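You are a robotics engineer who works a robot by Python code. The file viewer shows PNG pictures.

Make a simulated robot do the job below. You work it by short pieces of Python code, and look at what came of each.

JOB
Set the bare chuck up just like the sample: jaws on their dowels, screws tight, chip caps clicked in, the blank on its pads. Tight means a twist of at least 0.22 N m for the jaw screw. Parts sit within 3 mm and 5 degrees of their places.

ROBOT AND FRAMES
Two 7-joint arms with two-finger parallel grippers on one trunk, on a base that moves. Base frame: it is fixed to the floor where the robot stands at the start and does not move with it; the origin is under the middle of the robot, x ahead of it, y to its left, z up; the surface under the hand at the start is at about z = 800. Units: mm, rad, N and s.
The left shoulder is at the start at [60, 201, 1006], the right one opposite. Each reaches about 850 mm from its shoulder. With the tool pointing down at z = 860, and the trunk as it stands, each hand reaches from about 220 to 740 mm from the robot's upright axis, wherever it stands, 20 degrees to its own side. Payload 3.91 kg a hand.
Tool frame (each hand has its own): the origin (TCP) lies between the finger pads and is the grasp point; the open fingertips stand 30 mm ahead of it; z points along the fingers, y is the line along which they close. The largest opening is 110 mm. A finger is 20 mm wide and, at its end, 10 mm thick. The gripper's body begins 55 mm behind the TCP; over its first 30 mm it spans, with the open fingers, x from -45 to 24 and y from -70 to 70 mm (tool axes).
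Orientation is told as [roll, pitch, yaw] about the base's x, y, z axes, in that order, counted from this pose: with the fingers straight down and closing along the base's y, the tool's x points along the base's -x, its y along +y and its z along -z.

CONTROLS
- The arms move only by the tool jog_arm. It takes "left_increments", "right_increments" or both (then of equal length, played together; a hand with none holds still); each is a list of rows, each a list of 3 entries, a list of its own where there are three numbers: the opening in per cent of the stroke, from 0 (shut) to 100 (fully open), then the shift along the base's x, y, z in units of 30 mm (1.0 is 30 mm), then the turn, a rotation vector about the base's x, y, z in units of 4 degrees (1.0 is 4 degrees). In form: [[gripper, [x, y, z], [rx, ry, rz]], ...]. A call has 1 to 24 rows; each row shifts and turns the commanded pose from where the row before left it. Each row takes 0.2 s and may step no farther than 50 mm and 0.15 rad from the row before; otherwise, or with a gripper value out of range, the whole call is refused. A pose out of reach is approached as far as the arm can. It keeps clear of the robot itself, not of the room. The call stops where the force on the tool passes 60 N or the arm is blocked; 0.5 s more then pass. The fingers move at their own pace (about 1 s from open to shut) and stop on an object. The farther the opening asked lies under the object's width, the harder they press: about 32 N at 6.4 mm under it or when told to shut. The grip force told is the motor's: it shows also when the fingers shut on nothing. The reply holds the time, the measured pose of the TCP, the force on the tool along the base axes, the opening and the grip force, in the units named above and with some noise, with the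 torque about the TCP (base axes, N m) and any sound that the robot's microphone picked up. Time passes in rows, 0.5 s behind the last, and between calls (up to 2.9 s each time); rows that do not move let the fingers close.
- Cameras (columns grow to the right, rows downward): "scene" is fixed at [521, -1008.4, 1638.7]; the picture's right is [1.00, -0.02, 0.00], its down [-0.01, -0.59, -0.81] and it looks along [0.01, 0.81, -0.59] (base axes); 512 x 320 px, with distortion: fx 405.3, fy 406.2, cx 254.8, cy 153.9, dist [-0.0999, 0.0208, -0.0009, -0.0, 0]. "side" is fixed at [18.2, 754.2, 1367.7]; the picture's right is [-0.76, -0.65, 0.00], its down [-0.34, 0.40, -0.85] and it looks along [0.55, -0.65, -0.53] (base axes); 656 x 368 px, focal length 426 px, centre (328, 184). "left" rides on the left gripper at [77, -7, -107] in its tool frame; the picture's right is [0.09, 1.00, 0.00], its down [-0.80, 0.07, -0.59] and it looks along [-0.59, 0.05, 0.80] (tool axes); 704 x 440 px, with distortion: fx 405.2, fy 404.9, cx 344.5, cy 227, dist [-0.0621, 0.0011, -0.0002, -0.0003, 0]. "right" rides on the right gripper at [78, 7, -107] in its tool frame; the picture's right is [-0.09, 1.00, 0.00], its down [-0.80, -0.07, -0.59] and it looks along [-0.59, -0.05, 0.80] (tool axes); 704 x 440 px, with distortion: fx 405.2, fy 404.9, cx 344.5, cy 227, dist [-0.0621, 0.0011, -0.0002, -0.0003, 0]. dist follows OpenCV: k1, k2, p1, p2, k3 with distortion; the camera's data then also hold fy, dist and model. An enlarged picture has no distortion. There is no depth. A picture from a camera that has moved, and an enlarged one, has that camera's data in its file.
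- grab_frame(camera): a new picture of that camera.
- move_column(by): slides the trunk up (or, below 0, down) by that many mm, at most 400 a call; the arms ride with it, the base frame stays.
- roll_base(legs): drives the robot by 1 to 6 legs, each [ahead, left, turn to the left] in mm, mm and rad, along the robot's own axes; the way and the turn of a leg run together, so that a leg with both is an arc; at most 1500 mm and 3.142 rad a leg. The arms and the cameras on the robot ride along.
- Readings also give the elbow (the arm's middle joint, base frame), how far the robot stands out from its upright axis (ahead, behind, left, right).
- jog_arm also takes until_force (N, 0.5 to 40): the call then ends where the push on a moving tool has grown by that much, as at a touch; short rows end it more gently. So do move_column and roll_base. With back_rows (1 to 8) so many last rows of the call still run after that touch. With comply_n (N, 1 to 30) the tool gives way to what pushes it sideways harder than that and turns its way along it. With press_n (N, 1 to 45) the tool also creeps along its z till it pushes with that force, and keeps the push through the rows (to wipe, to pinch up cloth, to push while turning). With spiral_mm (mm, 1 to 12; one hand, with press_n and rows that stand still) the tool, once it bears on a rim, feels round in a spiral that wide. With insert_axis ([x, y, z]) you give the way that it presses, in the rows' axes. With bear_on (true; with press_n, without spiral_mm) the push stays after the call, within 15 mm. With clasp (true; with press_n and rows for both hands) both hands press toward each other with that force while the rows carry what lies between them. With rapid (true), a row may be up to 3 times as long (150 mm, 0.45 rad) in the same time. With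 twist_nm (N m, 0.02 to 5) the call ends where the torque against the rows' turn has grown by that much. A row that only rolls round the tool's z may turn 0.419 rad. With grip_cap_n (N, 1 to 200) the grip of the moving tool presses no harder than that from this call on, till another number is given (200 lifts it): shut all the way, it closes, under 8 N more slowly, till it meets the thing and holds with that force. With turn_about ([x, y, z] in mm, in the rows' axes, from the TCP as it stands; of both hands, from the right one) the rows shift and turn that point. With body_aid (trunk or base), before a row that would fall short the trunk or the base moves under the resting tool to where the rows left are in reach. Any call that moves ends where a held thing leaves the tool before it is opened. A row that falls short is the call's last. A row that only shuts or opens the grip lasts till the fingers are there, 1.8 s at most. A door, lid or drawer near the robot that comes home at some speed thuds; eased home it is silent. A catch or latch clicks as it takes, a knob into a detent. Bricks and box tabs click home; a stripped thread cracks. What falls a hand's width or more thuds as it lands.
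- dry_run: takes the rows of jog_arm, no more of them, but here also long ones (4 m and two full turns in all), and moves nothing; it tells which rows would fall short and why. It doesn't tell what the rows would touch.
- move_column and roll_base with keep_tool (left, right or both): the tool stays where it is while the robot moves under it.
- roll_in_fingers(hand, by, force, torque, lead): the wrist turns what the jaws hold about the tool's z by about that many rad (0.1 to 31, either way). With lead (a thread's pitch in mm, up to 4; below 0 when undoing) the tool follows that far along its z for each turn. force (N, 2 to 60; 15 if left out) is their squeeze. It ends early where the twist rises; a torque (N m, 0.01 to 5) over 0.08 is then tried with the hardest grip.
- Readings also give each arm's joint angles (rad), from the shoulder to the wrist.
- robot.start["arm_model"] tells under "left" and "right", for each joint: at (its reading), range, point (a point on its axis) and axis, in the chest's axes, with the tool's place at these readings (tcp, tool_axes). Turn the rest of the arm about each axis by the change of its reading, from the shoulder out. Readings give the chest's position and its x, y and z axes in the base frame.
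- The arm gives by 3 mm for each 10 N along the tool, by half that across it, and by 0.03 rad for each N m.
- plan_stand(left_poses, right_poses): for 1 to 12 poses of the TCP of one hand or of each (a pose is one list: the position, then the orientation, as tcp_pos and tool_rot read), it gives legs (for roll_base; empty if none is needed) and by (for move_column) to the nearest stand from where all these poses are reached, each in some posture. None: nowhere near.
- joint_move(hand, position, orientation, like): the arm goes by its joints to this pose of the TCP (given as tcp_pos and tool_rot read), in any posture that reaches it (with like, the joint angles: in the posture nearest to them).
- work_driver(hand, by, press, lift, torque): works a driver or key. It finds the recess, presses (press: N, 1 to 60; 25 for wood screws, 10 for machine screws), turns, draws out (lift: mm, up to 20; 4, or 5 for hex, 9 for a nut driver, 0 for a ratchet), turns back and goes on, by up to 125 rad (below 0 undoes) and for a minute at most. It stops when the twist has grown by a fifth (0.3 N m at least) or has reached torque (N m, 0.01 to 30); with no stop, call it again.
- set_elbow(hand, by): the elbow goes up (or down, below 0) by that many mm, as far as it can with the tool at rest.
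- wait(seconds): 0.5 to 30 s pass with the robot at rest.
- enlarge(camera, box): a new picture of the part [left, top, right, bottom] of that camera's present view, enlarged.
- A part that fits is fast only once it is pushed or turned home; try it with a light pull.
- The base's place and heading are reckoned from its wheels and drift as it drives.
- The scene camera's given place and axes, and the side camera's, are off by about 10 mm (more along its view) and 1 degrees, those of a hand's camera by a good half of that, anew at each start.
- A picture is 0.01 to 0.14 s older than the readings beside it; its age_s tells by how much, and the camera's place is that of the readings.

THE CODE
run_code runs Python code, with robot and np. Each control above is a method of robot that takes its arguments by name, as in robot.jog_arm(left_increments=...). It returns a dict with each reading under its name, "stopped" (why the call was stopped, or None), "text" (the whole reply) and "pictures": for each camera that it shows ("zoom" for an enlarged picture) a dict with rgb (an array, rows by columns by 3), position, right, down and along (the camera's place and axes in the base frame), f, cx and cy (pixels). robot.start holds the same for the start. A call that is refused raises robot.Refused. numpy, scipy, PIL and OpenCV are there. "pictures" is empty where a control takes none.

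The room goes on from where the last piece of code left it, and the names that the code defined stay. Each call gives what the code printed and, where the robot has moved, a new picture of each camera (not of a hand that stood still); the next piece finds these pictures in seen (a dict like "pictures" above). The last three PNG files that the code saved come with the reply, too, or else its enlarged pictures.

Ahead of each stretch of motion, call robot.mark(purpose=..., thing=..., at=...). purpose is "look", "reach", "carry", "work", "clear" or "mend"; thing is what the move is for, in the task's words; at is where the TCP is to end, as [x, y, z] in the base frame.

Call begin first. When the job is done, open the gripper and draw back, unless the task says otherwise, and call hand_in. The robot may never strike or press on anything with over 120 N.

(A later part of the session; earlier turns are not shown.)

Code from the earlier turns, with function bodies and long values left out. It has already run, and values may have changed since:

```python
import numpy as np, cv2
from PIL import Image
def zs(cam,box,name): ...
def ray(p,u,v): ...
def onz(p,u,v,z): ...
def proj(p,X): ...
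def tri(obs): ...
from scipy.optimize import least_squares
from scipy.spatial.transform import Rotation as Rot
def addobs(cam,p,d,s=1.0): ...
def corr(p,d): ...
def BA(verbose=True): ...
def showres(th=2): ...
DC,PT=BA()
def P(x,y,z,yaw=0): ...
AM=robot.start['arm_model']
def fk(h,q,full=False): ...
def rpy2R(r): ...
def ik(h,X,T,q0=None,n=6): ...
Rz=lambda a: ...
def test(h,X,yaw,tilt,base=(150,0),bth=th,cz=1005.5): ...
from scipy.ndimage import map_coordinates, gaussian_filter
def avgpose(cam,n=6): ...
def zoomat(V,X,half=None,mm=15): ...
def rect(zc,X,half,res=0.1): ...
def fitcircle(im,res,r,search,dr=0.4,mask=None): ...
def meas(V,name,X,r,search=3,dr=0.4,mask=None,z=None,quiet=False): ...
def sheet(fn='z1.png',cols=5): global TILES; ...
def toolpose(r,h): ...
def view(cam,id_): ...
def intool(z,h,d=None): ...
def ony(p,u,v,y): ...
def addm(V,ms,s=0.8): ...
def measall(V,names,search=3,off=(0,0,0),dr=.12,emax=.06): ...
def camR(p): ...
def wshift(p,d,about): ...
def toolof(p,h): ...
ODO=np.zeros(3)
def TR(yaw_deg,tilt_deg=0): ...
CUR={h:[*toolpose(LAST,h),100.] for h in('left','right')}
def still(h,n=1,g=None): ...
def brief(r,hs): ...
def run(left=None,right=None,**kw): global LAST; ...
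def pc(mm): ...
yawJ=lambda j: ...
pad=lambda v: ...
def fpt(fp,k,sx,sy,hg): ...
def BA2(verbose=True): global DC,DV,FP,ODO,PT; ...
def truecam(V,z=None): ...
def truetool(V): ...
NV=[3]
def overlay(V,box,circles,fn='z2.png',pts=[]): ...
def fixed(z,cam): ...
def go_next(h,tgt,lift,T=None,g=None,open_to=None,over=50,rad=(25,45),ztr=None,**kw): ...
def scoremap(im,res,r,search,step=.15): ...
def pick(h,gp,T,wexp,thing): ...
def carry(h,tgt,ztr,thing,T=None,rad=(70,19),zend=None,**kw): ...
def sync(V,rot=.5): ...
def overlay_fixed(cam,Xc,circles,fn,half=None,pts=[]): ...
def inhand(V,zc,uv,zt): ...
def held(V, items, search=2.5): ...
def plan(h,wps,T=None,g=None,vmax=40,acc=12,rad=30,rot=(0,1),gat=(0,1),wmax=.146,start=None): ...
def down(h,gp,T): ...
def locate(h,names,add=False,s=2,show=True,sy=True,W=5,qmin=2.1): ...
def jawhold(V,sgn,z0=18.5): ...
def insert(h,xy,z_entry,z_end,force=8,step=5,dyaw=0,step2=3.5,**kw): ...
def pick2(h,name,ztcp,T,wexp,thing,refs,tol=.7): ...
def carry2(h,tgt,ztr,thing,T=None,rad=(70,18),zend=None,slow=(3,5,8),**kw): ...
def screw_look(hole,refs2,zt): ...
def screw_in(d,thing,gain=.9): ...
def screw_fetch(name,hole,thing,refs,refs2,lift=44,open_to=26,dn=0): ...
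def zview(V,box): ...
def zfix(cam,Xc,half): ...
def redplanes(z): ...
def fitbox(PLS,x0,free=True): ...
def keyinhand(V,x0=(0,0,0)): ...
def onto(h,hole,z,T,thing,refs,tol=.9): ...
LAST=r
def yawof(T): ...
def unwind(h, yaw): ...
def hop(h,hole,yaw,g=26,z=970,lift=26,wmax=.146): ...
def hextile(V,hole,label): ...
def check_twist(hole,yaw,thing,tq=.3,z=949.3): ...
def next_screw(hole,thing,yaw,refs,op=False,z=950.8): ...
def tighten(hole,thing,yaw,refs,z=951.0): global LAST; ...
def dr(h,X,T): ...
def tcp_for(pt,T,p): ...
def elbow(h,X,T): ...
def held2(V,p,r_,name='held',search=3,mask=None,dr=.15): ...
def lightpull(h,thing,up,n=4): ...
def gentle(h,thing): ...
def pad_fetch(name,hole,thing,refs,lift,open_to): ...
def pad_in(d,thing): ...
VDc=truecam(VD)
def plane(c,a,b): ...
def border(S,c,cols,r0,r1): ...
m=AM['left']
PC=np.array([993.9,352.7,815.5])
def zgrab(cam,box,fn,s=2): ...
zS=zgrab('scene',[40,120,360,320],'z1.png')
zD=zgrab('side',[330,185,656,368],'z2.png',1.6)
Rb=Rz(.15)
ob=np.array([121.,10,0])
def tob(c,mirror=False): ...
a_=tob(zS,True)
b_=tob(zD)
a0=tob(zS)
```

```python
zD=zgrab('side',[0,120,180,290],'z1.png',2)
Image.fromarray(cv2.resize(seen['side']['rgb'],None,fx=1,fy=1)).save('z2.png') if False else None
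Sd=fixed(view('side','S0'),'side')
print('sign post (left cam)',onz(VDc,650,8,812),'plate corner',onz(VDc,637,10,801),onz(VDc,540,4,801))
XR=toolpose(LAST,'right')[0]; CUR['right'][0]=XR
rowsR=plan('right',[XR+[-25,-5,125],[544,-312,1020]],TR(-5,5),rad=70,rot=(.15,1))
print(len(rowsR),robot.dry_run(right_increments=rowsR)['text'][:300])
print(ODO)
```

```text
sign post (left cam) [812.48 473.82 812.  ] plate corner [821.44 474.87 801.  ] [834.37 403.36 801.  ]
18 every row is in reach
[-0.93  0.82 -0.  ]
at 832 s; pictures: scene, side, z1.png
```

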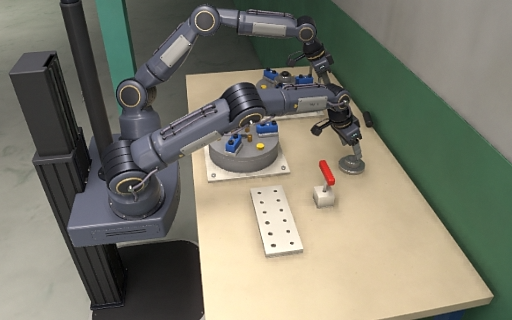

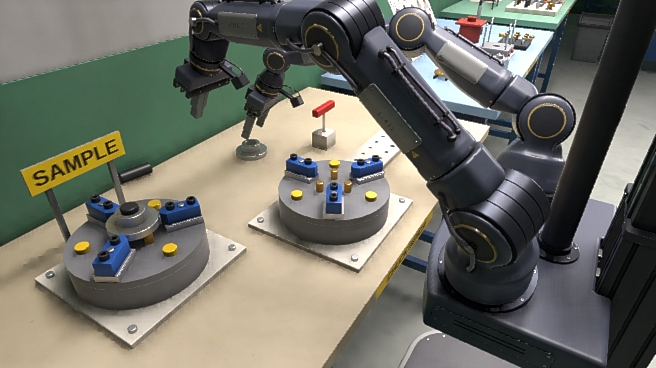

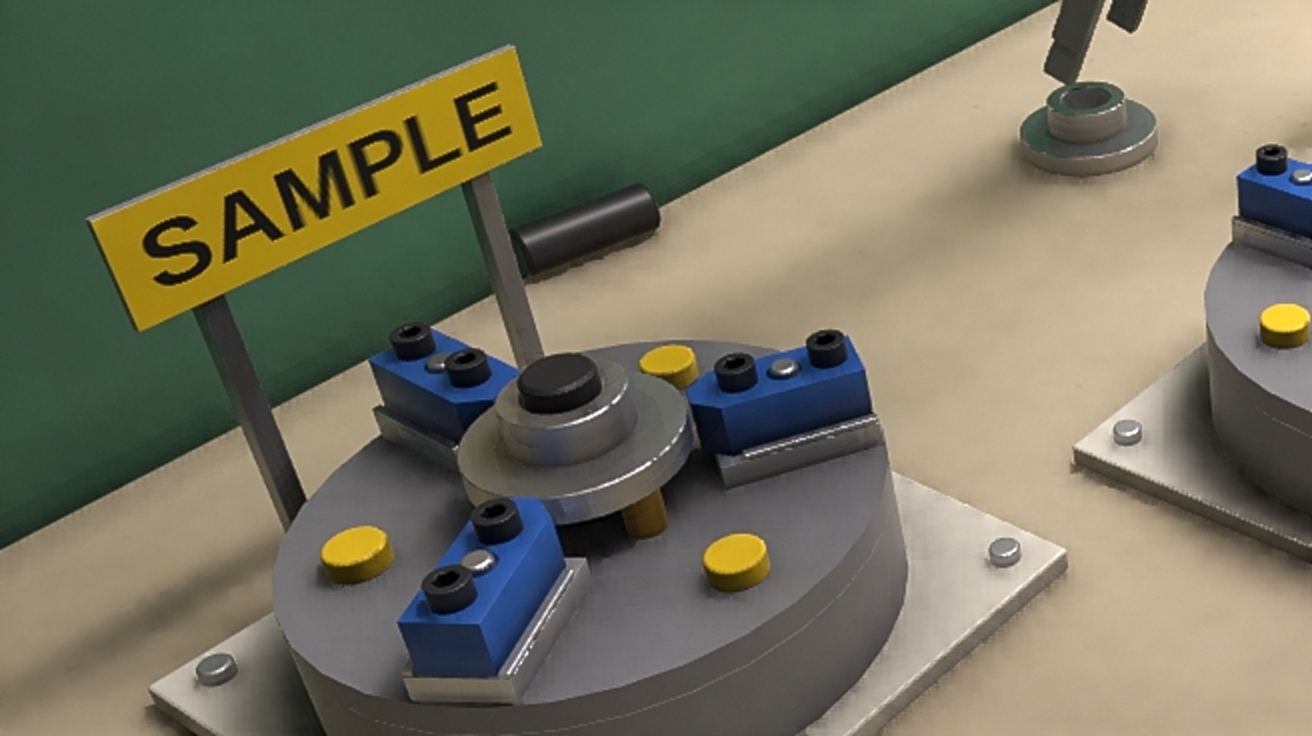

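```python
robot.mark(purpose='mend',thing='centre pin',at=[544,-312,1020])
r=run(right=rowsR); assert not r['stopped']
robot.mark(purpose='mend',thing='centre pin',at=[796,266,1022])
r=robot.roll_base(legs=[[0,0,-0.36]],keep_tool='left'); LAST=r; print(r['text'])
```

```text
right [540.6, -311.9, 1020.7] [0.003, -0.09, -0.093] F [1.1, -0.5, 0.0] M [0.01, 0.01, 0.01] w 71.8 0.0 | cmd [ 544. -312. 1020.]
   time_s: 837.0 ; right joints allow a turn about the tool's z of: [2.793, -2.967] | stopped: None | chest z 1006.9
time_s: 841.1
left_tcp_pos: [795.4, 263.9, 1021.2]
left_tool_rot: [0.001, -0.438, 0.083]
left_contact_force: [0.1, -0.5, 0.2]
left_ft_torque: [-0.01, -0.02, 0.01]
left_gripper_width: 0.1
left_finger_force: 23.1
left_joint angles: [-0.105, 0.67, -0.187, 1.077, -0.305, 0.958, 0.154]
left_elbow: [400.4, 267.1, 1263.6]
right_tcp_pos: [472.9, -385.7, 1021.1]
right_tool_rot: [0.003, -0.089, -0.286]
right_contact_force: [0.2, -0.4, -0.1]
right_ft_torque: [-0.06, -0.01, 0.03]
right_gripper_width: 71.8
right_finger_force: 0.0
right_joint angles: [0.22, -0.003, -0.075, 1.808, -0.354, 1.159, 0.045]
right_elbow: [165.3, -310.2, 1327.2]
trunk travel left (down, up): [-451.0, 139.0]
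robot x, y, heading: [120.3, 9.3, -0.043]
stands out: [686.0, 287.0, 338.0, 439.0]
chest position: [121.0, 8.7, 1006.9]
chest axes: [[0.9991, -0.043, -0.0018], [0.043, 0.9991, 0.0002], [0.0018, -0.0003, 1.0]]
stops so far: 1
stopped in leg 1: the robot was blocked (the scanner: something stands in the base's way); the commanded pose is now the measured one
at 841 s; pictures: scene, right, side
```

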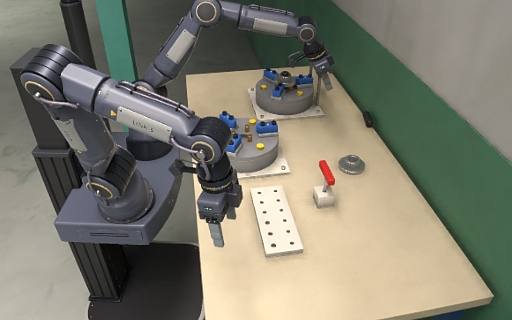

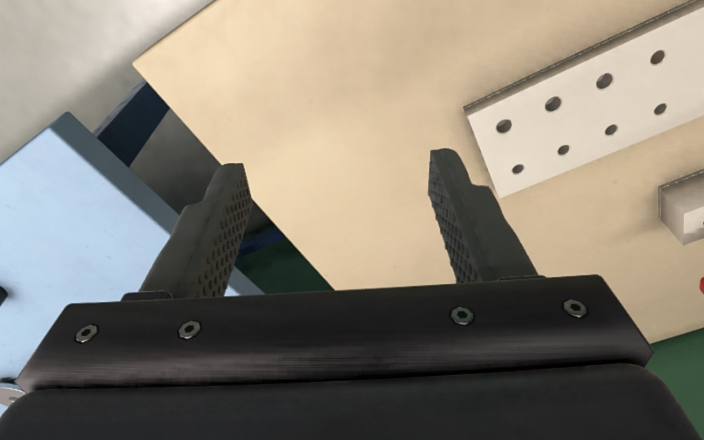

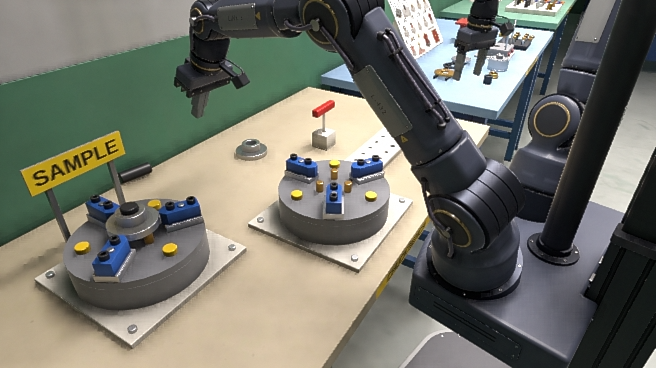

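```python
for h in('left','right'):
    CUR[h][0],CUR[h][1]=toolpose(LAST,h)
def dr2(h,X,T,n=6,start=None):
    X0,T0,g=CUR[h]; rv=Rot.from_matrix(T@T0.T).as_rotvec()
    mid=np.array(X)+[-60,-5,60]
    rows=[[g,((mid-X0)/30/n).tolist(),(np.degrees(rv)/4/n).tolist()]]*n+[[g,((np.array(X)-mid)/30/3).tolist(),[0,0,0]]]*3
    return robot.dry_run(**{h+'_increments':rows})['text'][:330]
for tilt in (48,50,52,54,56):
    T=TR(0,tilt); X=tcp_for(PC,T,[0,0,24]); print(tilt,X,dr2('left',X,T))
X,T=toolpose(LAST,'left')
def ovtool(cam,Xc,pts,fn,half=32):
    return overlay_fixed(cam,Xc,[],fn,half=half,pts=pts)
cp=X+T@[77,-7,-107]
zc1=ovtool('side',cp,[cp,X],'z1.png',36); zc2=ovtool('scene',cp,[cp,X],'z2.png')
print(cp,X)
```

```text
48 [976.06 352.7  831.56] every row is in reach
50 [975.51 352.7  830.93] every row is in reach
52 [974.99 352.7  830.28] every row is in reach
54 [974.48 352.7  829.61] every row is in reach
56 [974.   352.7  828.92] every row is in reach
[ 681.28  247.27 1085.44] [ 795.4  263.9 1021.2]
at 841 s; pictures: scene, side, z1.png, z2.png
```

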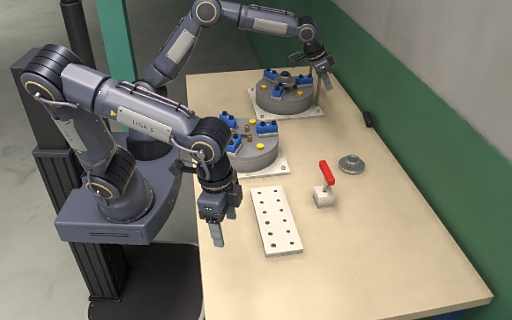

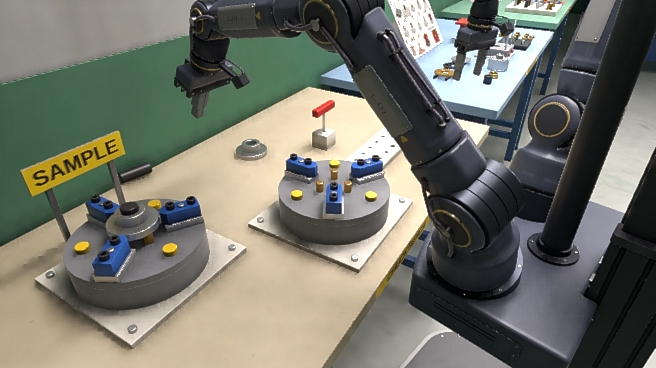

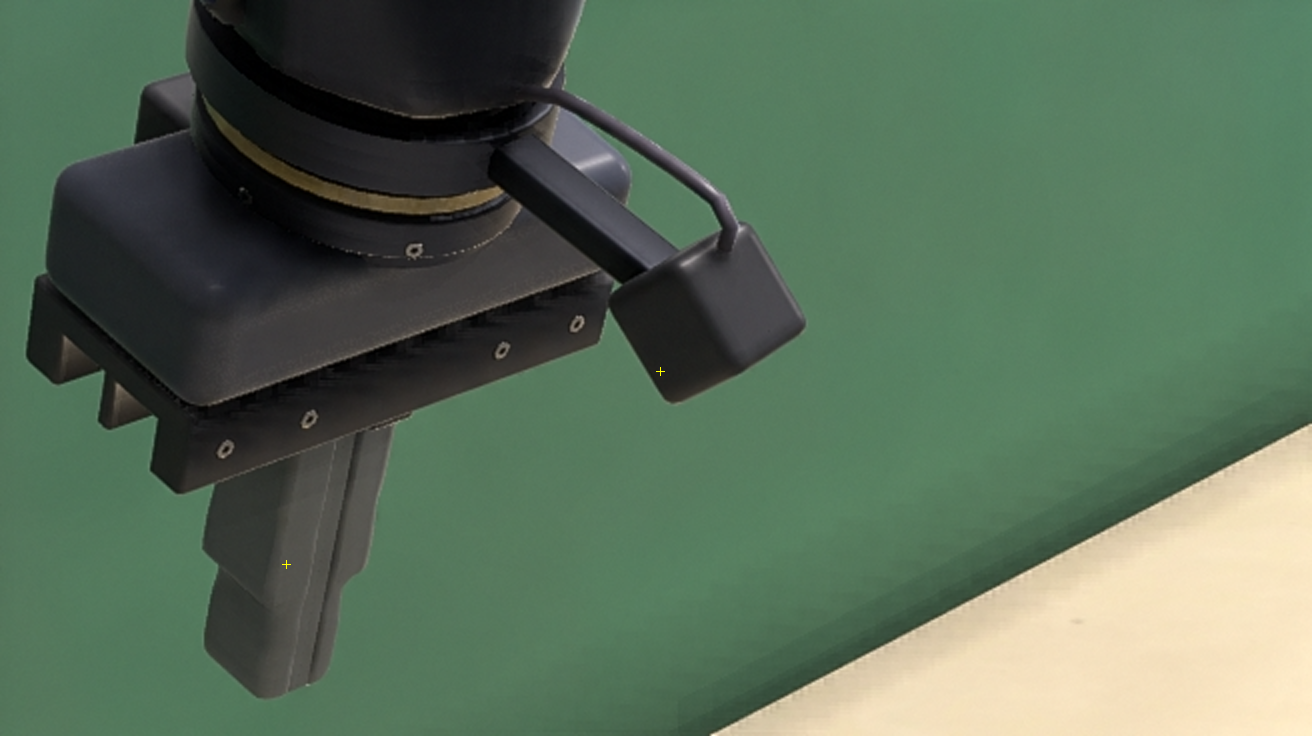

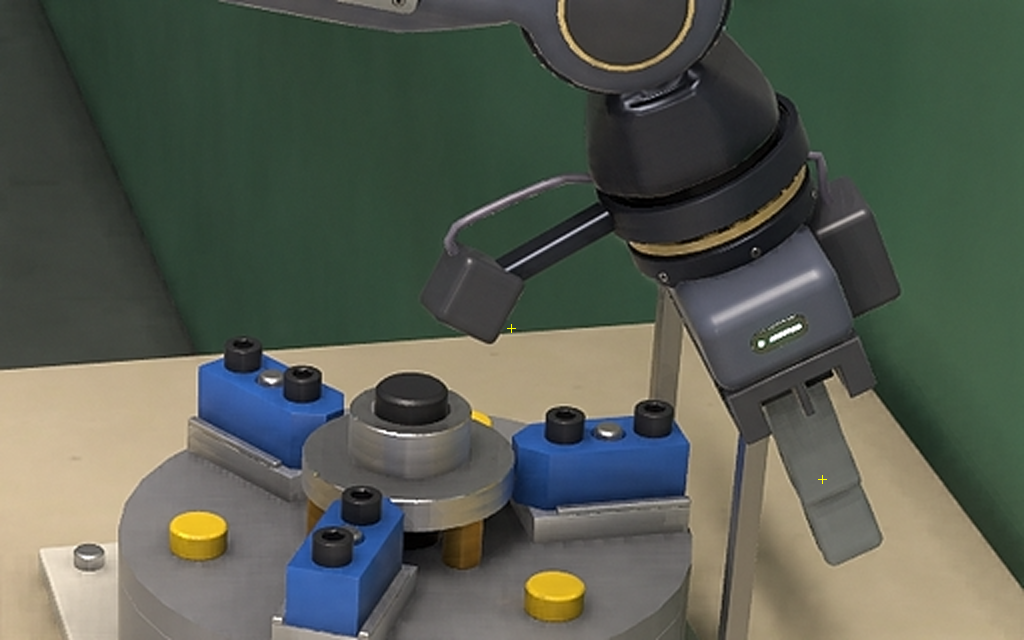

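```python
nn=np.array([np.cos(.15),np.sin(.15),0])
for u,v in ((513,45),(541,146),(482,180)):
    o,d_=ray(zD,u/2,v/2); print(o+d_*(870-o@nn)/(d_@nn))
VD2=view('left','Ldrop4')
z=dict(robot.enlarge(camera='left',box=[350,105,470,180])['pictures']['zoom']); Image.fromarray(z['rgb']).save('z1.png')
for k in('position','right','down','along'): z[k]=VD2[k]
zc=truecam(VD2,z)
def cylsil(c,C,a,L=80,r=15,ch=2):
    # silhouette sample points + outward normals (image) of a chamfered cylinder
    a=a/np.linalg.norm(a); e1=np.cross(a,[.3,.5,.81]); e1/=np.linalg.norm(e1); e2=np.cross(a,e1); A=np.linspace(0,2*np.pi,90,endpoint=False)
    ring=np.cos(A)[:,None]*e1+np.sin(A)[:,None]*e2
    Pn=np.concatenate([C+a*s+rr*ring for s,rr in((-L/2,r-ch),(-L/2+ch,r),(L/2-ch,r),(L/2,r-ch))])
    uv=proj(c,Pn).astype(np.float32); return cv2.convexHull(uv)[:,0].astype(float)
def resamp(H,n=160):
    H=np.vstack([H,H[:1]]); s=np.r_[0,np.cumsum(np.linalg.norm(np.diff(H,axis=0),axis=1))]; t=np.linspace(0,s[-1],n,endpoint=False)
    p=np.stack([np.interp(t,s,H[:,0]),np.interp(t,s,H[:,1])],1); tg=np.roll(p,-1,0)-np.roll(p,1,0); tg/=np.linalg.norm(tg,axis=1)[:,None]
    nr=np.stack([tg[:,1],-tg[:,0]],1); nr*=np.sign(((p-p.mean(0))*nr).sum(1))[:,None]; return p,nr
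def edges(im,p,nr,w):
    f=gaussian_filter(im.astype(float),(1,1,0)); t=np.arange(-w,w+.01,.5); Q=p[:,None]+t[None,:,None]*nr[:,None]
    S=np.stack([map_coordinates(f[...,c],[Q[...,1],Q[...,0]],order=1,mode='nearest') for c in range(3)],-1)
    G=np.linalg.norm(np.gradient(np.log(S+25),axis=1),axis=2)*np.exp(-.5*(t/w/1.1)**2); k=G.argmax(1); ok=(Q[...,0].min(1)>1)&(Q[...,0].max(1)<im.shape[1]-2)&(Q[...,1].min(1)>1)&(Q[...,1].max(1)<im.shape[0]-2)
    return p+t[k][:,None]*nr,G.max(1)*ok
def hulld(H,E):
    Hn=np.roll(H,-1,0)-H; l=np.linalg.norm(Hn,axis=1); k=l>1e-3; n_=np.stack([Hn[k,1],-Hn[k,0]],1)/l[k,None]; n_*=np.sign(((H[k]-H.mean(0))*n_).sum(1))[:,None]
    return (E@n_.T-(H[k]*n_).sum(1)).max(1)
def fitcyl(views,model,x0,prior,ws=(14,8,5,4),gmin=.006,masks=None,show=None,shape=cylsil):
    x=np.array(x0,float)
    for w in ws:
        Es=[]
        for i,(c,im) in enumerate(views):
            p,nr=resamp(shape(c,*model(x))); E,g=edges(im,p,nr,w); k=g>gmin
            if masks and masks[i] is not None: k&=masks[i](E)
            Es.append(E[k])
        f=lambda x_: np.concatenate([hulld(shape(c,*model(x_)),E) for (c,_),E in zip(views,Es)]+[(x_-x0)/prior])
        o=least_squares(f,x,loss='cauchy',f_scale=1.0,diff_step=None,x_scale=prior,jac=lambda x_: np.stack([(f(x_+np.eye(len(x_))[i]*prior[i]*.01)-f(x_-np.eye(len(x_))[i]*prior[i]*.01))/(prior[i]*.02) for i in range(len(x_))],1)); x=o.x
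    res=np.abs(o.fun[:-len(x)]); print('fit',np.round(x,3),'n',len(res),'med res %.2f'%np.median(res))
    if show:
        for (c,im),E,fn in zip(views,Es,show):
            im=im.copy()
            for u,v in resamp(shape(c,*model(x)),90)[0]: cv2.circle(im,(int(round(u)),int(round(v))),1,(0,255,0),-1)
            for u,v in E: cv2.circle(im,(int(round(u)),int(round(v))),0,(255,0,0),-1)
            Image.fromarray(im).save(fn)
    return x
lying=lambda x:(np.array([x[0],x[1],x[3]]),np.array([-np.sin(x[2]),np.cos(x[2]),0]))
print(onz(zc,352,221,815.5))
xl=fitcyl([(zc,z['rgb'])],lying,np.array([993.9,352.7,-.05,815.5]),np.array([5,5,.1,.5]),ws=(30,16,8,5),show=['z2.png'])
```

```text
[ 813.91  436.47 1016.65]
[813.89 436.63 965.73]
[809.19 467.7  962.66]
[985.48 348.05 815.5 ]
fit [995.47 352.55  -0.06 814.27] n 160 med res 0.63
at 841 s; pictures: z1.png, z2.png
```

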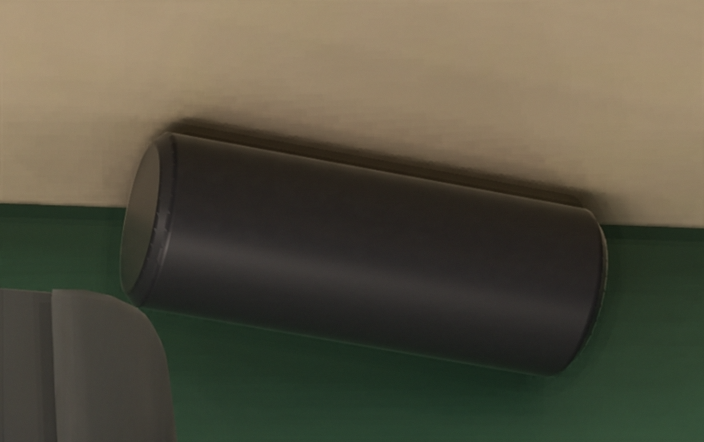

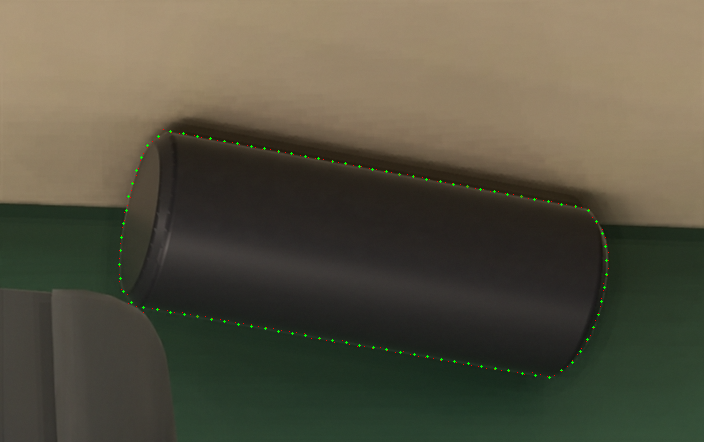

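```python
PC=np.array([994.6,352.5,815.3]); TW=TR(-1,52); gW=tcp_for(PC,TW,[0,0,24.5])
hv=gW+[-42,-3,45]
rows=plan('left',[[885,295,945],hv],TW,pc(100),rad=50,vmax=35)
print(len(rows),robot.dry_run(left_increments=rows)['text'][:200])
robot.mark(purpose='mend',thing='centre pin',at=np.round(gW).tolist())
r=run(left=rows+still('left',1,pc(100))); print(r['left_joint angles'],r['left_elbow'])
def zv(cam,box,V=None):
    V=view(cam,'V%d'%NV[0]) if V is None else V; NV[0]+=1
    z=dict(robot.enlarge(camera=cam,box=box)['pictures']['zoom'])
    for k in('position','right','down','along'): z[k]=V[k]
    return V,(truecam(V,z),z['rgb'])
def boxaround(V,X,half):
    u,v=proj(truecam(V),X)[0]; w=half*1.6; l=min(max(u-w,0),704-2*w); t=min(max(v-half,0),440-2*half); return [int(l),int(t),int(l+2*w),int(t+2*half)]
V=view('left','Lw1'); V,vw=zv('left',boxaround(V,PC,85),V)
xl=fitcyl([vw],lying,np.array([*PC[:2],-.06,815.3]),np.array([5,5,.1,2]),ws=(24,14,8,5),show=['z2.png']); print(truetool(V)[0])
```

```text
10 every row is in reach
left [932.0, 350.6, 874.7] [-0.001, -0.905, -0.013] F [0.7, 0.4, 0.5] M [0.01, 0.02, 0.0] w 100.0 0.0 | cmd [933.3  349.84 875.38]
   time_s: 843.5 ; left joints allow a turn about the tool's z of: [3.142, -4.014] ; stops so far: 1 | stopped: None | chest z 1006.9
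[0.309, 1.098, 0.098, 0.805, -0.243, 0.283, -0.255] [479.2, 334.6, 1123.0]
fit [998.11 354.08  -0.06 814.09] n 160 med res 0.46
[932.87 349.32 875.63]
at 843 s; pictures: scene, left, side, z2.png
```

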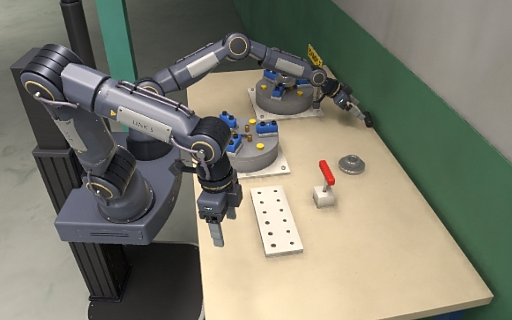

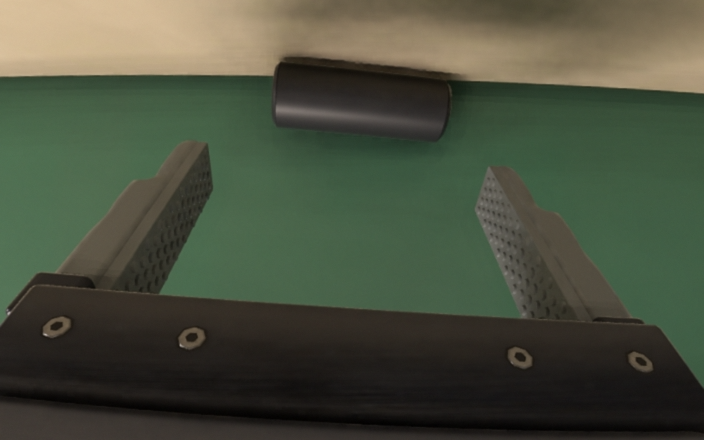

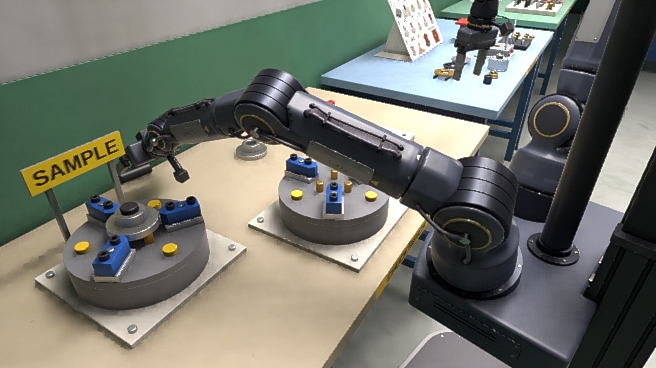

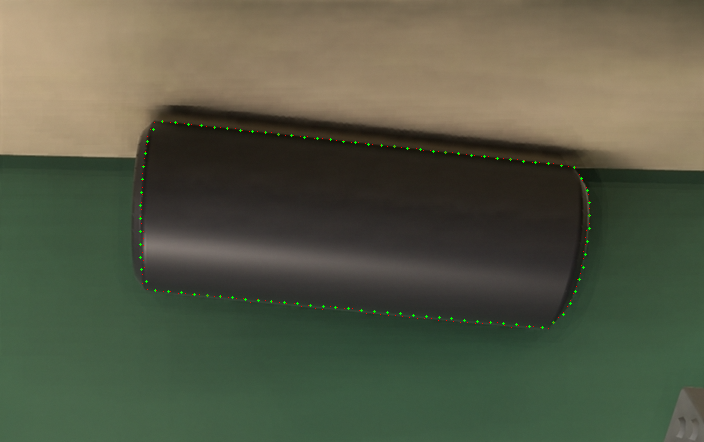

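```python
lyL=lambda x:(np.array([x[0],x[1],x[3]]),np.array([-np.sin(x[2]),np.cos(x[2]),0]),x[4])
a=fitcyl([vw],lyL,np.array([997,353.3,-.06,814.3,81.5]),np.array([5,5,.1,2,3]),ws=(6,4,3),show=['z2.png'])
b=fitcyl([(zc,z['rgb'])],lyL,np.array([995.5,352.5,-.06,814.3,80]),np.array([5,5,.1,2,3]),ws=(6,4,3))
c_=fitcyl([vw,(zc,z['rgb'])],lyL,np.array([996,353,-.06,814.3,81]),np.array([5,5,.1,2,3]),ws=(8,6,4))
print('edge',onz(vw[0],5,155,800),onz(vw[0],700,170,800))
zs('scene',[330,90,390,135],'z3.png')
```

```text
fit [997.27 353.22  -0.05 814.4   80.75] n 160 med res 0.25
fit [994.09 352.06  -0.06 815.57  79.45] n 160 med res 0.44
fit [994.05 352.44  -0.06 815.67  79.69] n 320 med res 0.51
edge [1013.14  281.76  800.  ] [991.98 416.14 800.  ]
at 843 s; pictures: z2.png, z3.png
```

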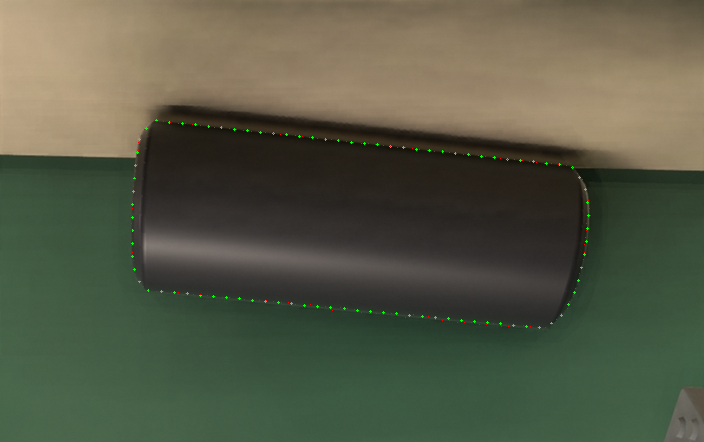

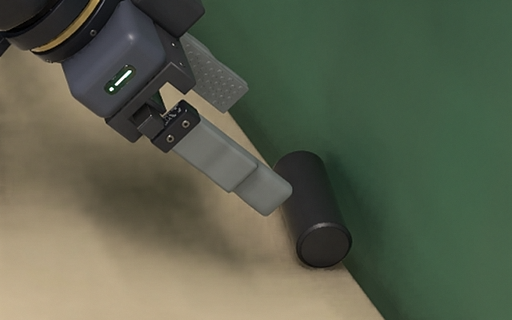

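```python
PC=np.array([994.05,352.44,815.6]); TW=TR(-2,52); gW=tcp_for(PC,TW,[0,0,24])+[0,-1,.5]
CUR['left'][0]=truetool(V)[0]
rows=plan('left',[gW+[-12,-.4,10],gW],TW,pc(97),vmax=5,acc=4,rad=8)
r=run(left=rows,until_force=6); print(r['left_joint angles'])
V=view('left','Lw2'); V,vw2=zv('left',boxaround(V,PC,125),V)
xl=fitcyl([vw2],lying,np.array([*PC[:2],-.06,815.6]),np.array([3,3,.1,2]),ws=(14,8,5),show=['z2.png']); X,Tt=truetool(V); print(X,Tt.T@(lying(xl)[0]-X))
zs('scene',[335,95,390,135],'z3.png')
```

```text
left [976.1, 350.9, 829.7] [-0.004, -0.91, -0.031] F [0.8, 0.3, -0.1] M [0.0, -0.02, -0.02] w 97.0 0.0 | cmd [975.15 352.1  830.88]
   time_s: 846.5 ; left joints allow a turn about the tool's z of: [2.618, -3.491] ; stops so far: 1 | stopped: None | chest z 1006.9
[0.316, 1.41, 0.206, 0.291, -0.225, 0.485, -0.405]
fit [997.18 351.63  -0.05 813.75] n 160 med res 0.44
[974.95 349.56 830.83] [-0.15  2.88 27.97]
at 847 s; pictures: scene, left, side, z2.png, z3.png
```

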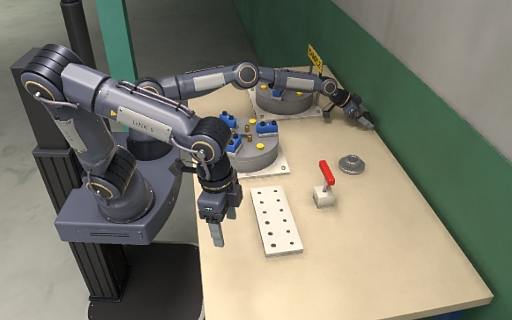

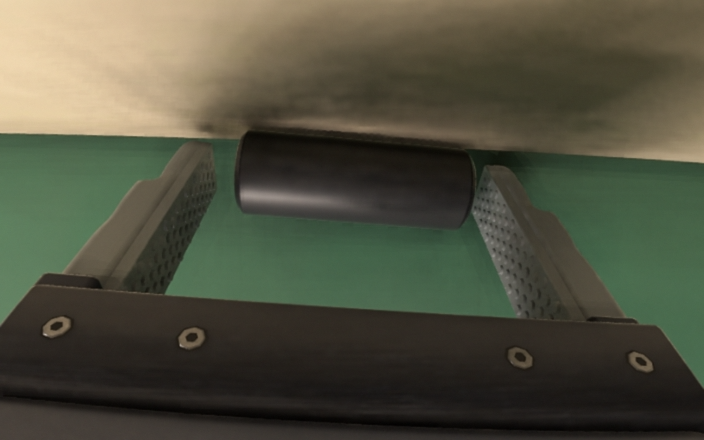

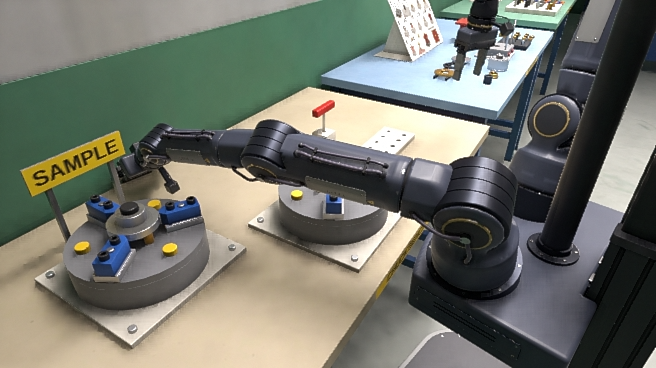

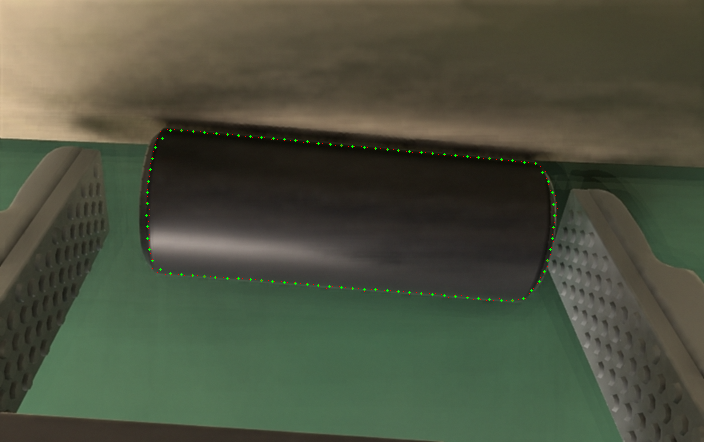

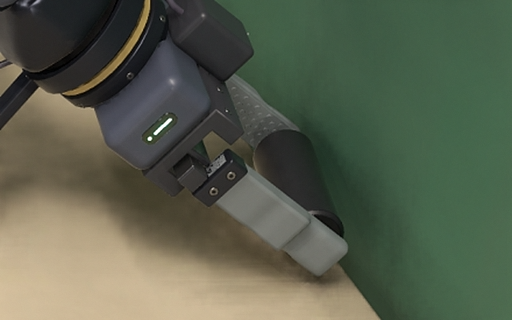

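```python
r=run(left=[[pc(97),[.8/30,2.0/30,-.6/30],[0,0,0]]]+still('left',1,0)+still('left',1,0))
assert 76<r['left_gripper_width']<82
r=run(left=[[0,[-1/30,0,3/30],[0,0,0]],[0,[-4/30,-.5/30,5/30],[0,0,0]],[0,[-8/30,-2/30,5/30],[0,0,0]],[0,[-6/30,-2/30,2/30],[0,0,0]]]+still('left',3,0))
def intool_fit(V,vw,p0,a0,prior=(3,3,3,.08,.08),ws=(14,8,5),masks=None,show=['z2.png']):
    X,Tt=truetool(V); a0=np.array(a0,float); a0/=np.linalg.norm(a0); e1=np.cross(a0,[.3,.5,.81]); e1/=np.linalg.norm(e1); e2=np.cross(a0,e1)
    ax=lambda x:(a0+x[3]*e1+x[4]*e2)/np.linalg.norm(a0+x[3]*e1+x[4]*e2)
    x=fitcyl([vw],lambda x:(X+Tt@x[:3],Tt@ax(x)),np.r_[p0,0,0],np.array(prior),ws=ws,masks=masks,show=show)
    print('in tool',x[:3],ax(x),'world',X+Tt@x[:3],Tt@ax(x)); return x[:3],ax(x)
V=view('left','Lw3'); V,vw3=zv('left',[150,55,550,305],V)
pq,pa=intool_fit(V,vw3,[-1.5,0,25],[0,1,0])
```

```text
left [977.4, 353.7, 831.2] [-0.002, -0.91, -0.031] F [1.39, -0.42, 0.62] M [-0.01, -0.05, 0.01] w 79.9 31.6 | cmd [975.95 354.1  830.28]
   time_s: 847.9 ; left joints allow a turn about the tool's z of: [2.618, -3.491] ; stops so far: 1 | stopped: None | chest z 1006.9
left [957.8, 351.0, 844.3] [-0.004, -0.906, -0.032] F [-0.14, -0.19, -4.42] M [-0.01, 0.07, -0.01] w 79.9 31.3 | cmd [956.95 349.6  845.28]
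   time_s: 849.5 ; left joints allow a turn about the tool's z of: [2.967, -3.84] ; stops so far: 1 | stopped: None | chest z 1006.9
fit [ 0.46  0.66 26.   -0.02 -0.02] n 160 med res 0.45
in tool [ 0.46  0.66 26.  ] [-0.02  1.    0.02] world [976.65 348.92 830.14] [ 0.06  1.   -0.  ]
at 849 s; pictures: scene, left, side, z2.png
```

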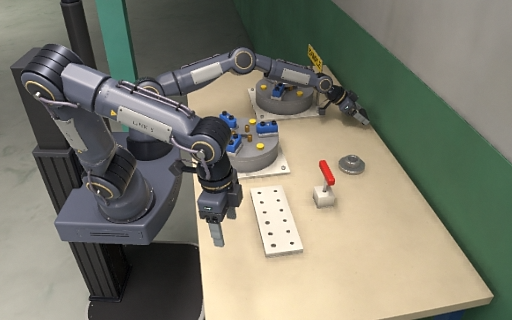

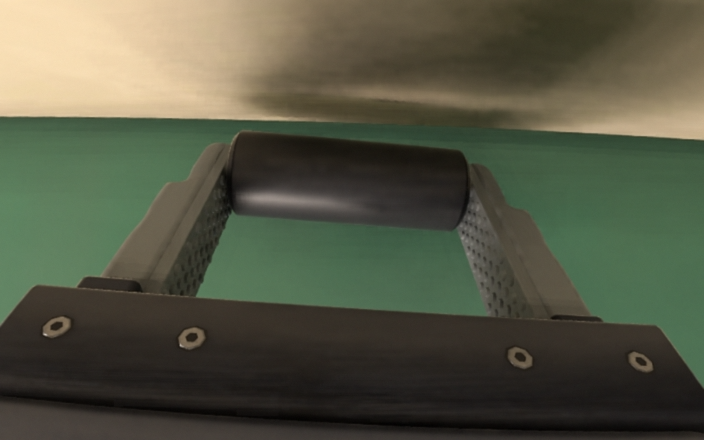

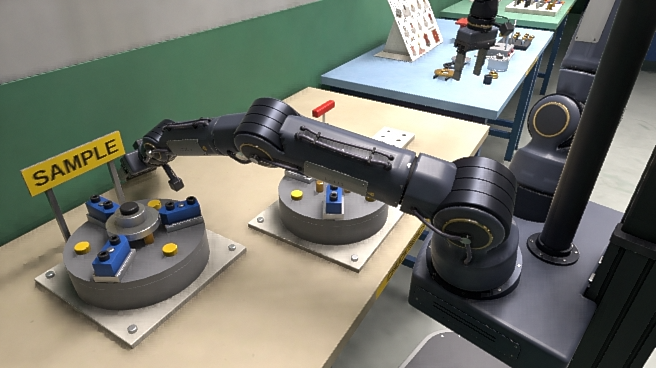

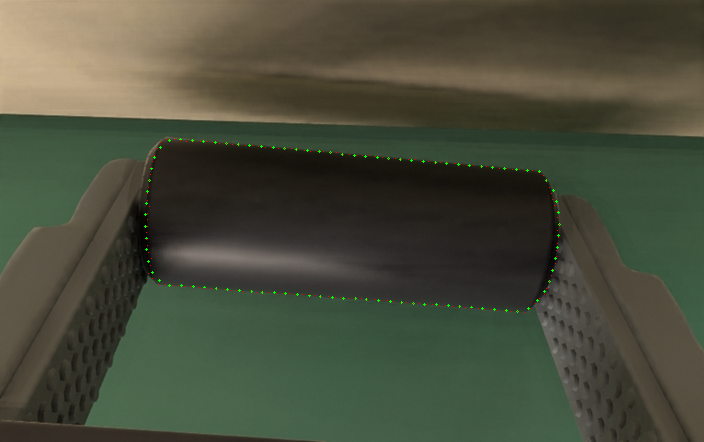

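```python
S=np.array([795.,238,815.5]); TS=TR(56,22); pq=np.array([0,0,25.5])
gS=tcp_for(S,TS,pq)
rows=plan('left',[[880,305,856],gS+[0,0,12]],TS,vmax=22,acc=7,rad=50,rot=(.08,1),wmax=.11)
print(len(rows),robot.dry_run(left_increments=rows)['text'][:200])
robot.mark(purpose='mend',thing='centre pin',at=np.round(gS).tolist())
r=run(left=rows+still('left',2,0)); print(r['left_joint angles'],r['left_elbow'])
if not r['stopped']:
    V=view('left','Lw4'); V,vw3=zv('left',[150,55,550,305],V)
    pq2,pa=intool_fit(V,vw3,[0,0,25.5],[0,1,0])
```

```text
15 every row is in reach
left [791.2, 228.8, 852.6] [0.001, -0.388, 0.975] F [0.14, 0.12, -4.44] M [-0.02, 0.03, -0.01] w 79.8 31.8 | cmd [789.66 230.08 851.14]
   time_s: 853.5 ; left joints allow a turn about the tool's z of: [4.538, -2.269] ; stops so far: 1 | stopped: None | chest z 1006.9
[-0.426, 1.161, -0.84, 1.066, 0.084, 0.887, 1.018] [465.8, 121.3, 1178.2]
fit [ 0.38  0.65 26.06 -0.02 -0.02] n 160 med res 0.26
in tool [ 0.37  0.65 26.06] [-0.02  1.    0.02] world [796.25 236.89 828.42] [-0.81  0.58 -0.01]
at 854 s; pictures: scene, left, side, z2.png
```

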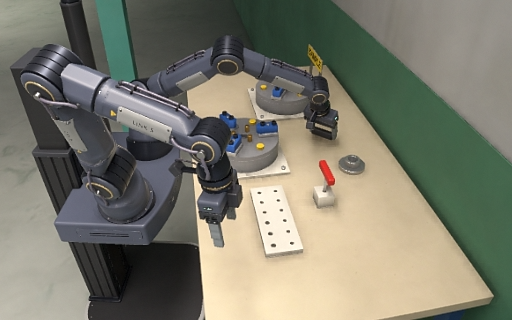

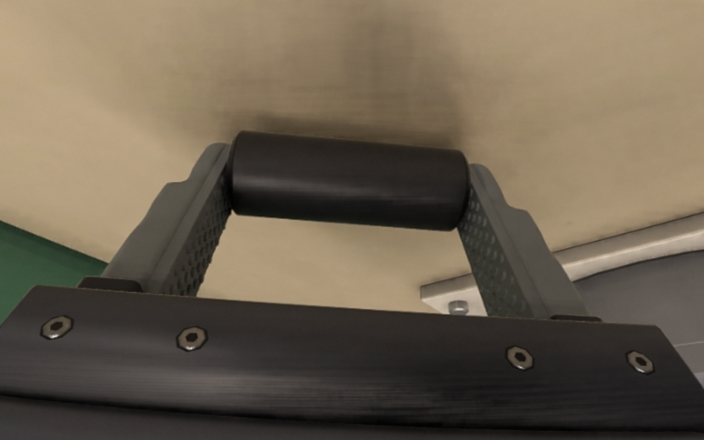

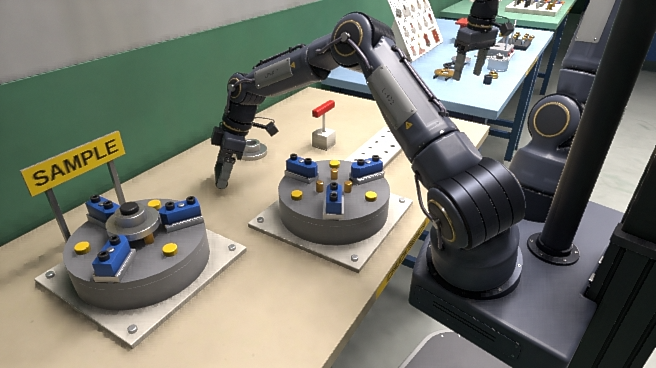

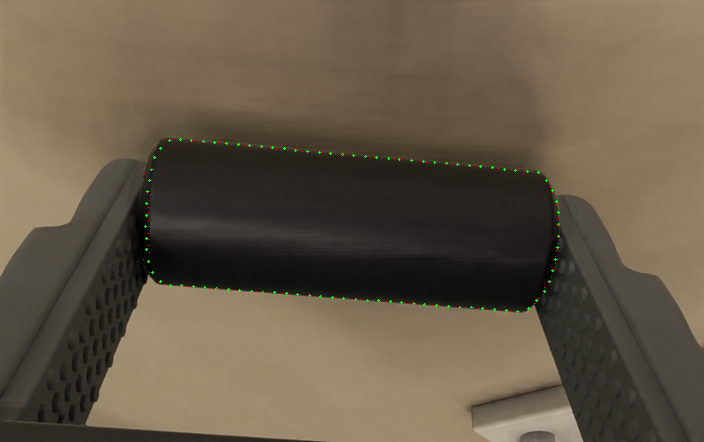

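```python
r=run(left=[[0,[0,0,-4/30],[0,0,0]]]*2+[[0,[0,0,-1.5/30],[0,0,0]]]*7,until_force=4)
print(truetool(view('left','x'))[0])
if r['stopped']:
    r=run(left=still('left',1,0)+still('left',1,pc(100))+still('left',1,pc(100)))
    V=view('left','Lw5'); V,vw3=zv('left',[150,55,550,305],V)
    xl=fitcyl([vw3],lying,np.array([796,237,np.radians(54.5),815.5]),np.array([3,3,.1,1]),ws=(14,8,5),show=['z2.png'])
```

```text
left [790.9, 230.0, 837.4] [0.004, -0.391, 0.973] F [0.6, -0.8, -3.3] M [-0.03, 0.06, -0.02] w 79.8 31.0 | cmd [790.9 230.  837.4]
   time_s: 855.9 ; left joints allow a turn about the tool's z of: [4.538, -2.269] ; stops so far: 1 ; stopped in row 9 (left hand): the force on the tool changed by as much as was asked; the commanded pose now lies on the row's line, as far along as the tool got | stopped: stopped in row 9 (left hand): the force on the tool changed by as much as was asked; the commanded pose now lies on the row's line, as far along as the tool got | chest z 1006.9
[791.05 228.79 837.52]
left [791.0, 230.4, 837.9] [0.004, -0.391, 0.971] F [0.09, -0.03, -1.57] M [-0.01, 0.01, 0.0] w 99.8 0.1 | cmd [790.9 230.  837.4]
   time_s: 857.0 ; left joints allow a turn about the tool's z of: [4.538, -2.269] ; stops so far: 1 | stopped: None | chest z 1006.9
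fit [794.55 236.1    0.96 812.64] n 160 med res 0.15
at 857 s; pictures: scene, left, side, z2.png
```

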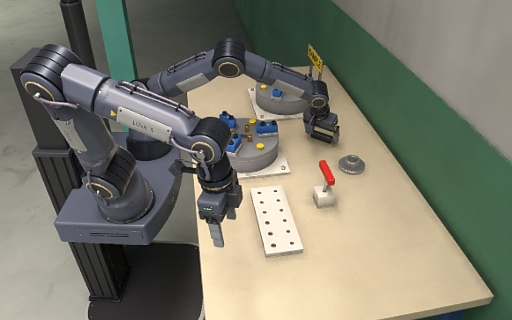

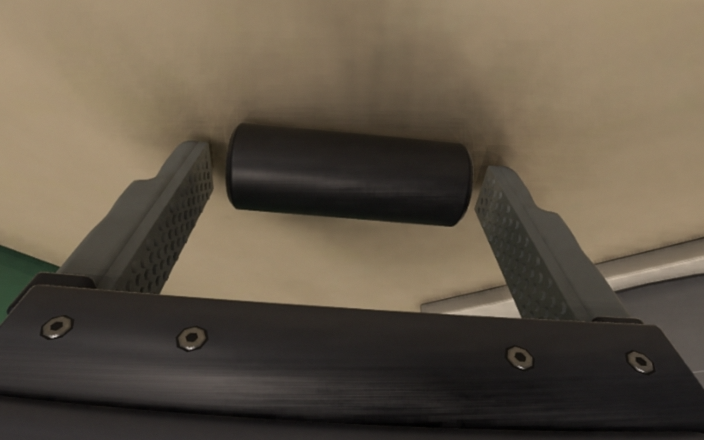

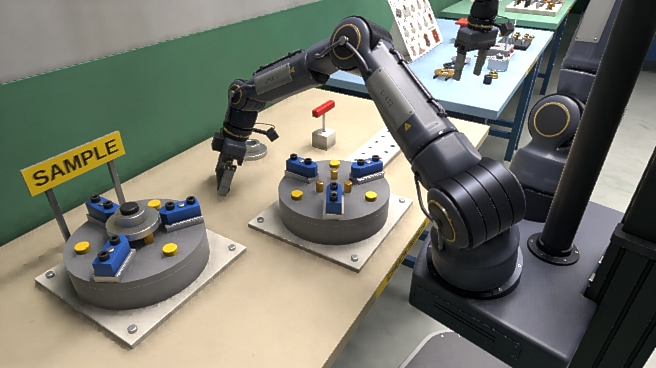

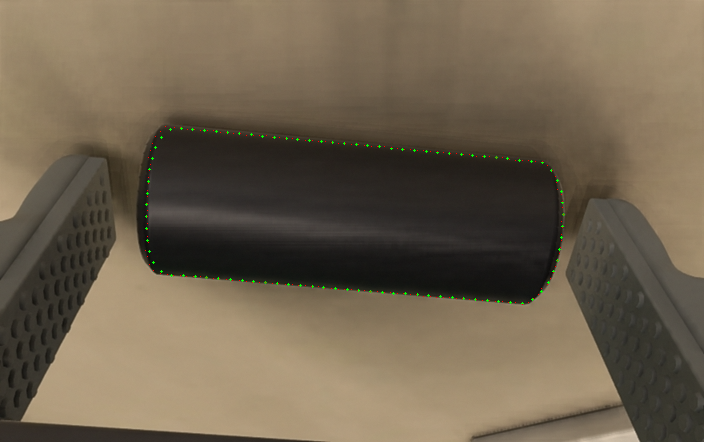

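```python
V=view('left','Lw6'); V,vw3=zv('left',[150,55,550,305],V)
xl=fitcyl([vw3],lyL,np.array([795.5,235.5,.96,813.5,82.5]),np.array([3,3,.1,2,3]),ws=(7,5,3),show=['z2.png'])
print(truetool(V)[0])
```

```text
fit [795.09 235.3    0.96 812.92  81.35] n 160 med res 0.03
[791.15 229.29 837.92]
at 857 s; pictures: z2.png
```

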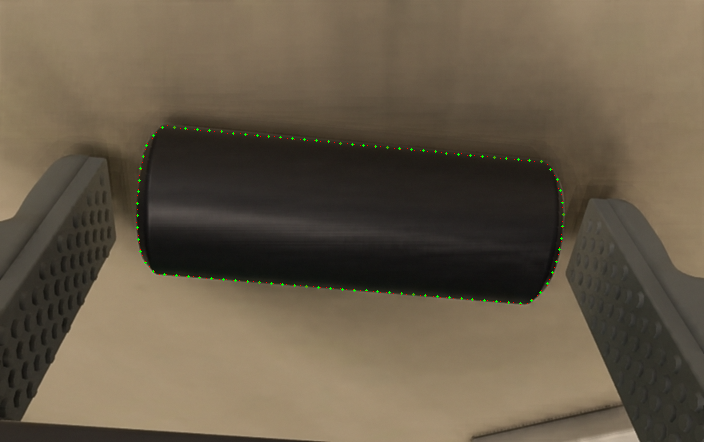

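```python
RP=14.8
cyl=lambda c,C,a:cylsil(c,C,a,80,RP)
xl=fitcyl([vw3],lying,np.array([794.5,234.5,.96,814.3]),np.array([3,3,.1,2]),ws=(7,5,3),shape=cyl)
CUR['left'][0]=truetool(V)[0]; CUR['left'][1]=truetool(V)[1]
Cp=lying(xl)[0]; psi=np.degrees(xl[2])-90; ap=np.array([np.cos(np.radians(psi)),np.sin(np.radians(psi)),0])
TG=TR(psi,48); gG=tcp_for(Cp-12*ap,TG,[0,0,21.5])
hv=gG+[0,0,30]-6*ap; X=CUR['left'][0]
rows=plan('left',[X+[0,3,48],hv+[4,-3,12],hv],TG,pc(52),rad=[20,10],rot=(.2,1),gat=(.72,1),vmax=10,acc=6)
def trace(h,rows):
    X,T,g=CUR[h]; out=[]
    for row in rows:
        X=X+30*np.array(row[1]); T=Rot.from_rotvec(np.radians(4*np.array(row[2],float))).as_matrix()@T; out.append((X,T,row[0]))
    return out
for X_,T_,g_ in trace('left',rows):
    c=X_+T_@[84,-7,-117]; tips=[X_+T_@[sx*10,sy*g_*.55,30] for sx in(-1,1) for sy in(-1,1)]
    print(np.round(X_),round(g_),'cam',np.round(c),'to chuck %.0f sample %.0f'%(np.hypot(*(c-PT['O'])[:2])-115,np.hypot(*(c[:2]-[675,510]))-115),'tip z %.0f'%min(t[2] for t in tips),'tip lat',np.round([(t-Cp)@[-ap[1],ap[0],0] for t in tips]))
print(psi,gG,len(rows),robot.dry_run(left_increments=rows)['text'][:200])
```

```text
fit [794.16 233.76   0.96 814.35] n 160 med res 0.05
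[791. 229. 840.] 91 cam [728. 124. 916.] to chuck 106 sample 274 tip z 808 tip lat [16. 15. -2. -4.]
[791. 230. 845.] 91 cam [728. 125. 921.] to chuck 106 sample 274 tip z 813 tip lat [16. 15. -2. -4.]
[791. 230. 850.] 91 cam [728. 125. 926.] to chuck 106 sample 274 tip z 818 tip lat [17. 15. -2. -3.]
[791. 230. 855.] 91 cam [728. 125. 932.] to chuck 106 sample 273 tip z 824 tip lat [17. 15. -2. -3.]
[791. 231. 861.] 91 cam [719. 130. 935.] to chuck 97 sample 267 tip z 829 tip lat [14. 20. -4.  1.]
[791. 231. 866.] 91 cam [704. 140. 936.] to chuck 81 sample 256 tip z 833 tip lat [  8.  26. -10.   9.]
[791. 232. 871.] 91 cam [690. 152. 937.] to chuck 67 sample 243 tip z 837 tip lat [  2.  33. -15.  16.]
[790. 233. 876.] 91 cam [677. 167. 937.] to chuck 55 sample 228 tip z 841 tip lat [ -4.  39. -20.  23.]
[788. 235. 880.] 91 cam [665. 184. 936.] to chuck 45 sample 211 tip z 845 tip lat [-11.  44. -25.  29.]
[784. 239. 880.] 91 cam [653. 203. 931.] to chuck 40 sample 192 tip z 845 tip lat [-17.  48. -30.  35.]
[780. 242. 878.] 91 cam [644. 223. 923.] to chuck 40 sample 173 tip z 843 tip lat [-23.  52. -34.  40.]
[777. 245. 875.] 47 cam [638. 244. 915.] to chuck 45 sample 154 tip z 844 tip lat [ -9.  34. -18.  24.]
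[773. 248. 872.] 47 cam [634. 264. 906.] to chuck 55 sample 134 tip z 841 tip lat [-13.  34. -20.  26.]
[771. 250. 869.] 47 cam [633. 284. 897.] to chuck 69 sample 114 tip z 838 tip lat [-17.  32. -22.  27.]
[768. 252. 864.] 47 cam [636. 303. 887.] to chuck 85 sample 95 tip z 835 tip lat [-20.  30. -24.  27.]
[767. 253. 860.] 47 cam [641. 321. 878.] to chuck 102 sample 77 tip z 832 tip lat [-24.  28. -25.  27.]
[766. 253. 859.] 47 cam [645. 330. 875.] to chuck 112 sample 67 tip z 831 tip lat [-26.  26. -26.  26.]
-35.153729184849446 [771.29 249.87 828.73] 17 every row is in reach
at 857 s; pictures: scene, side
```

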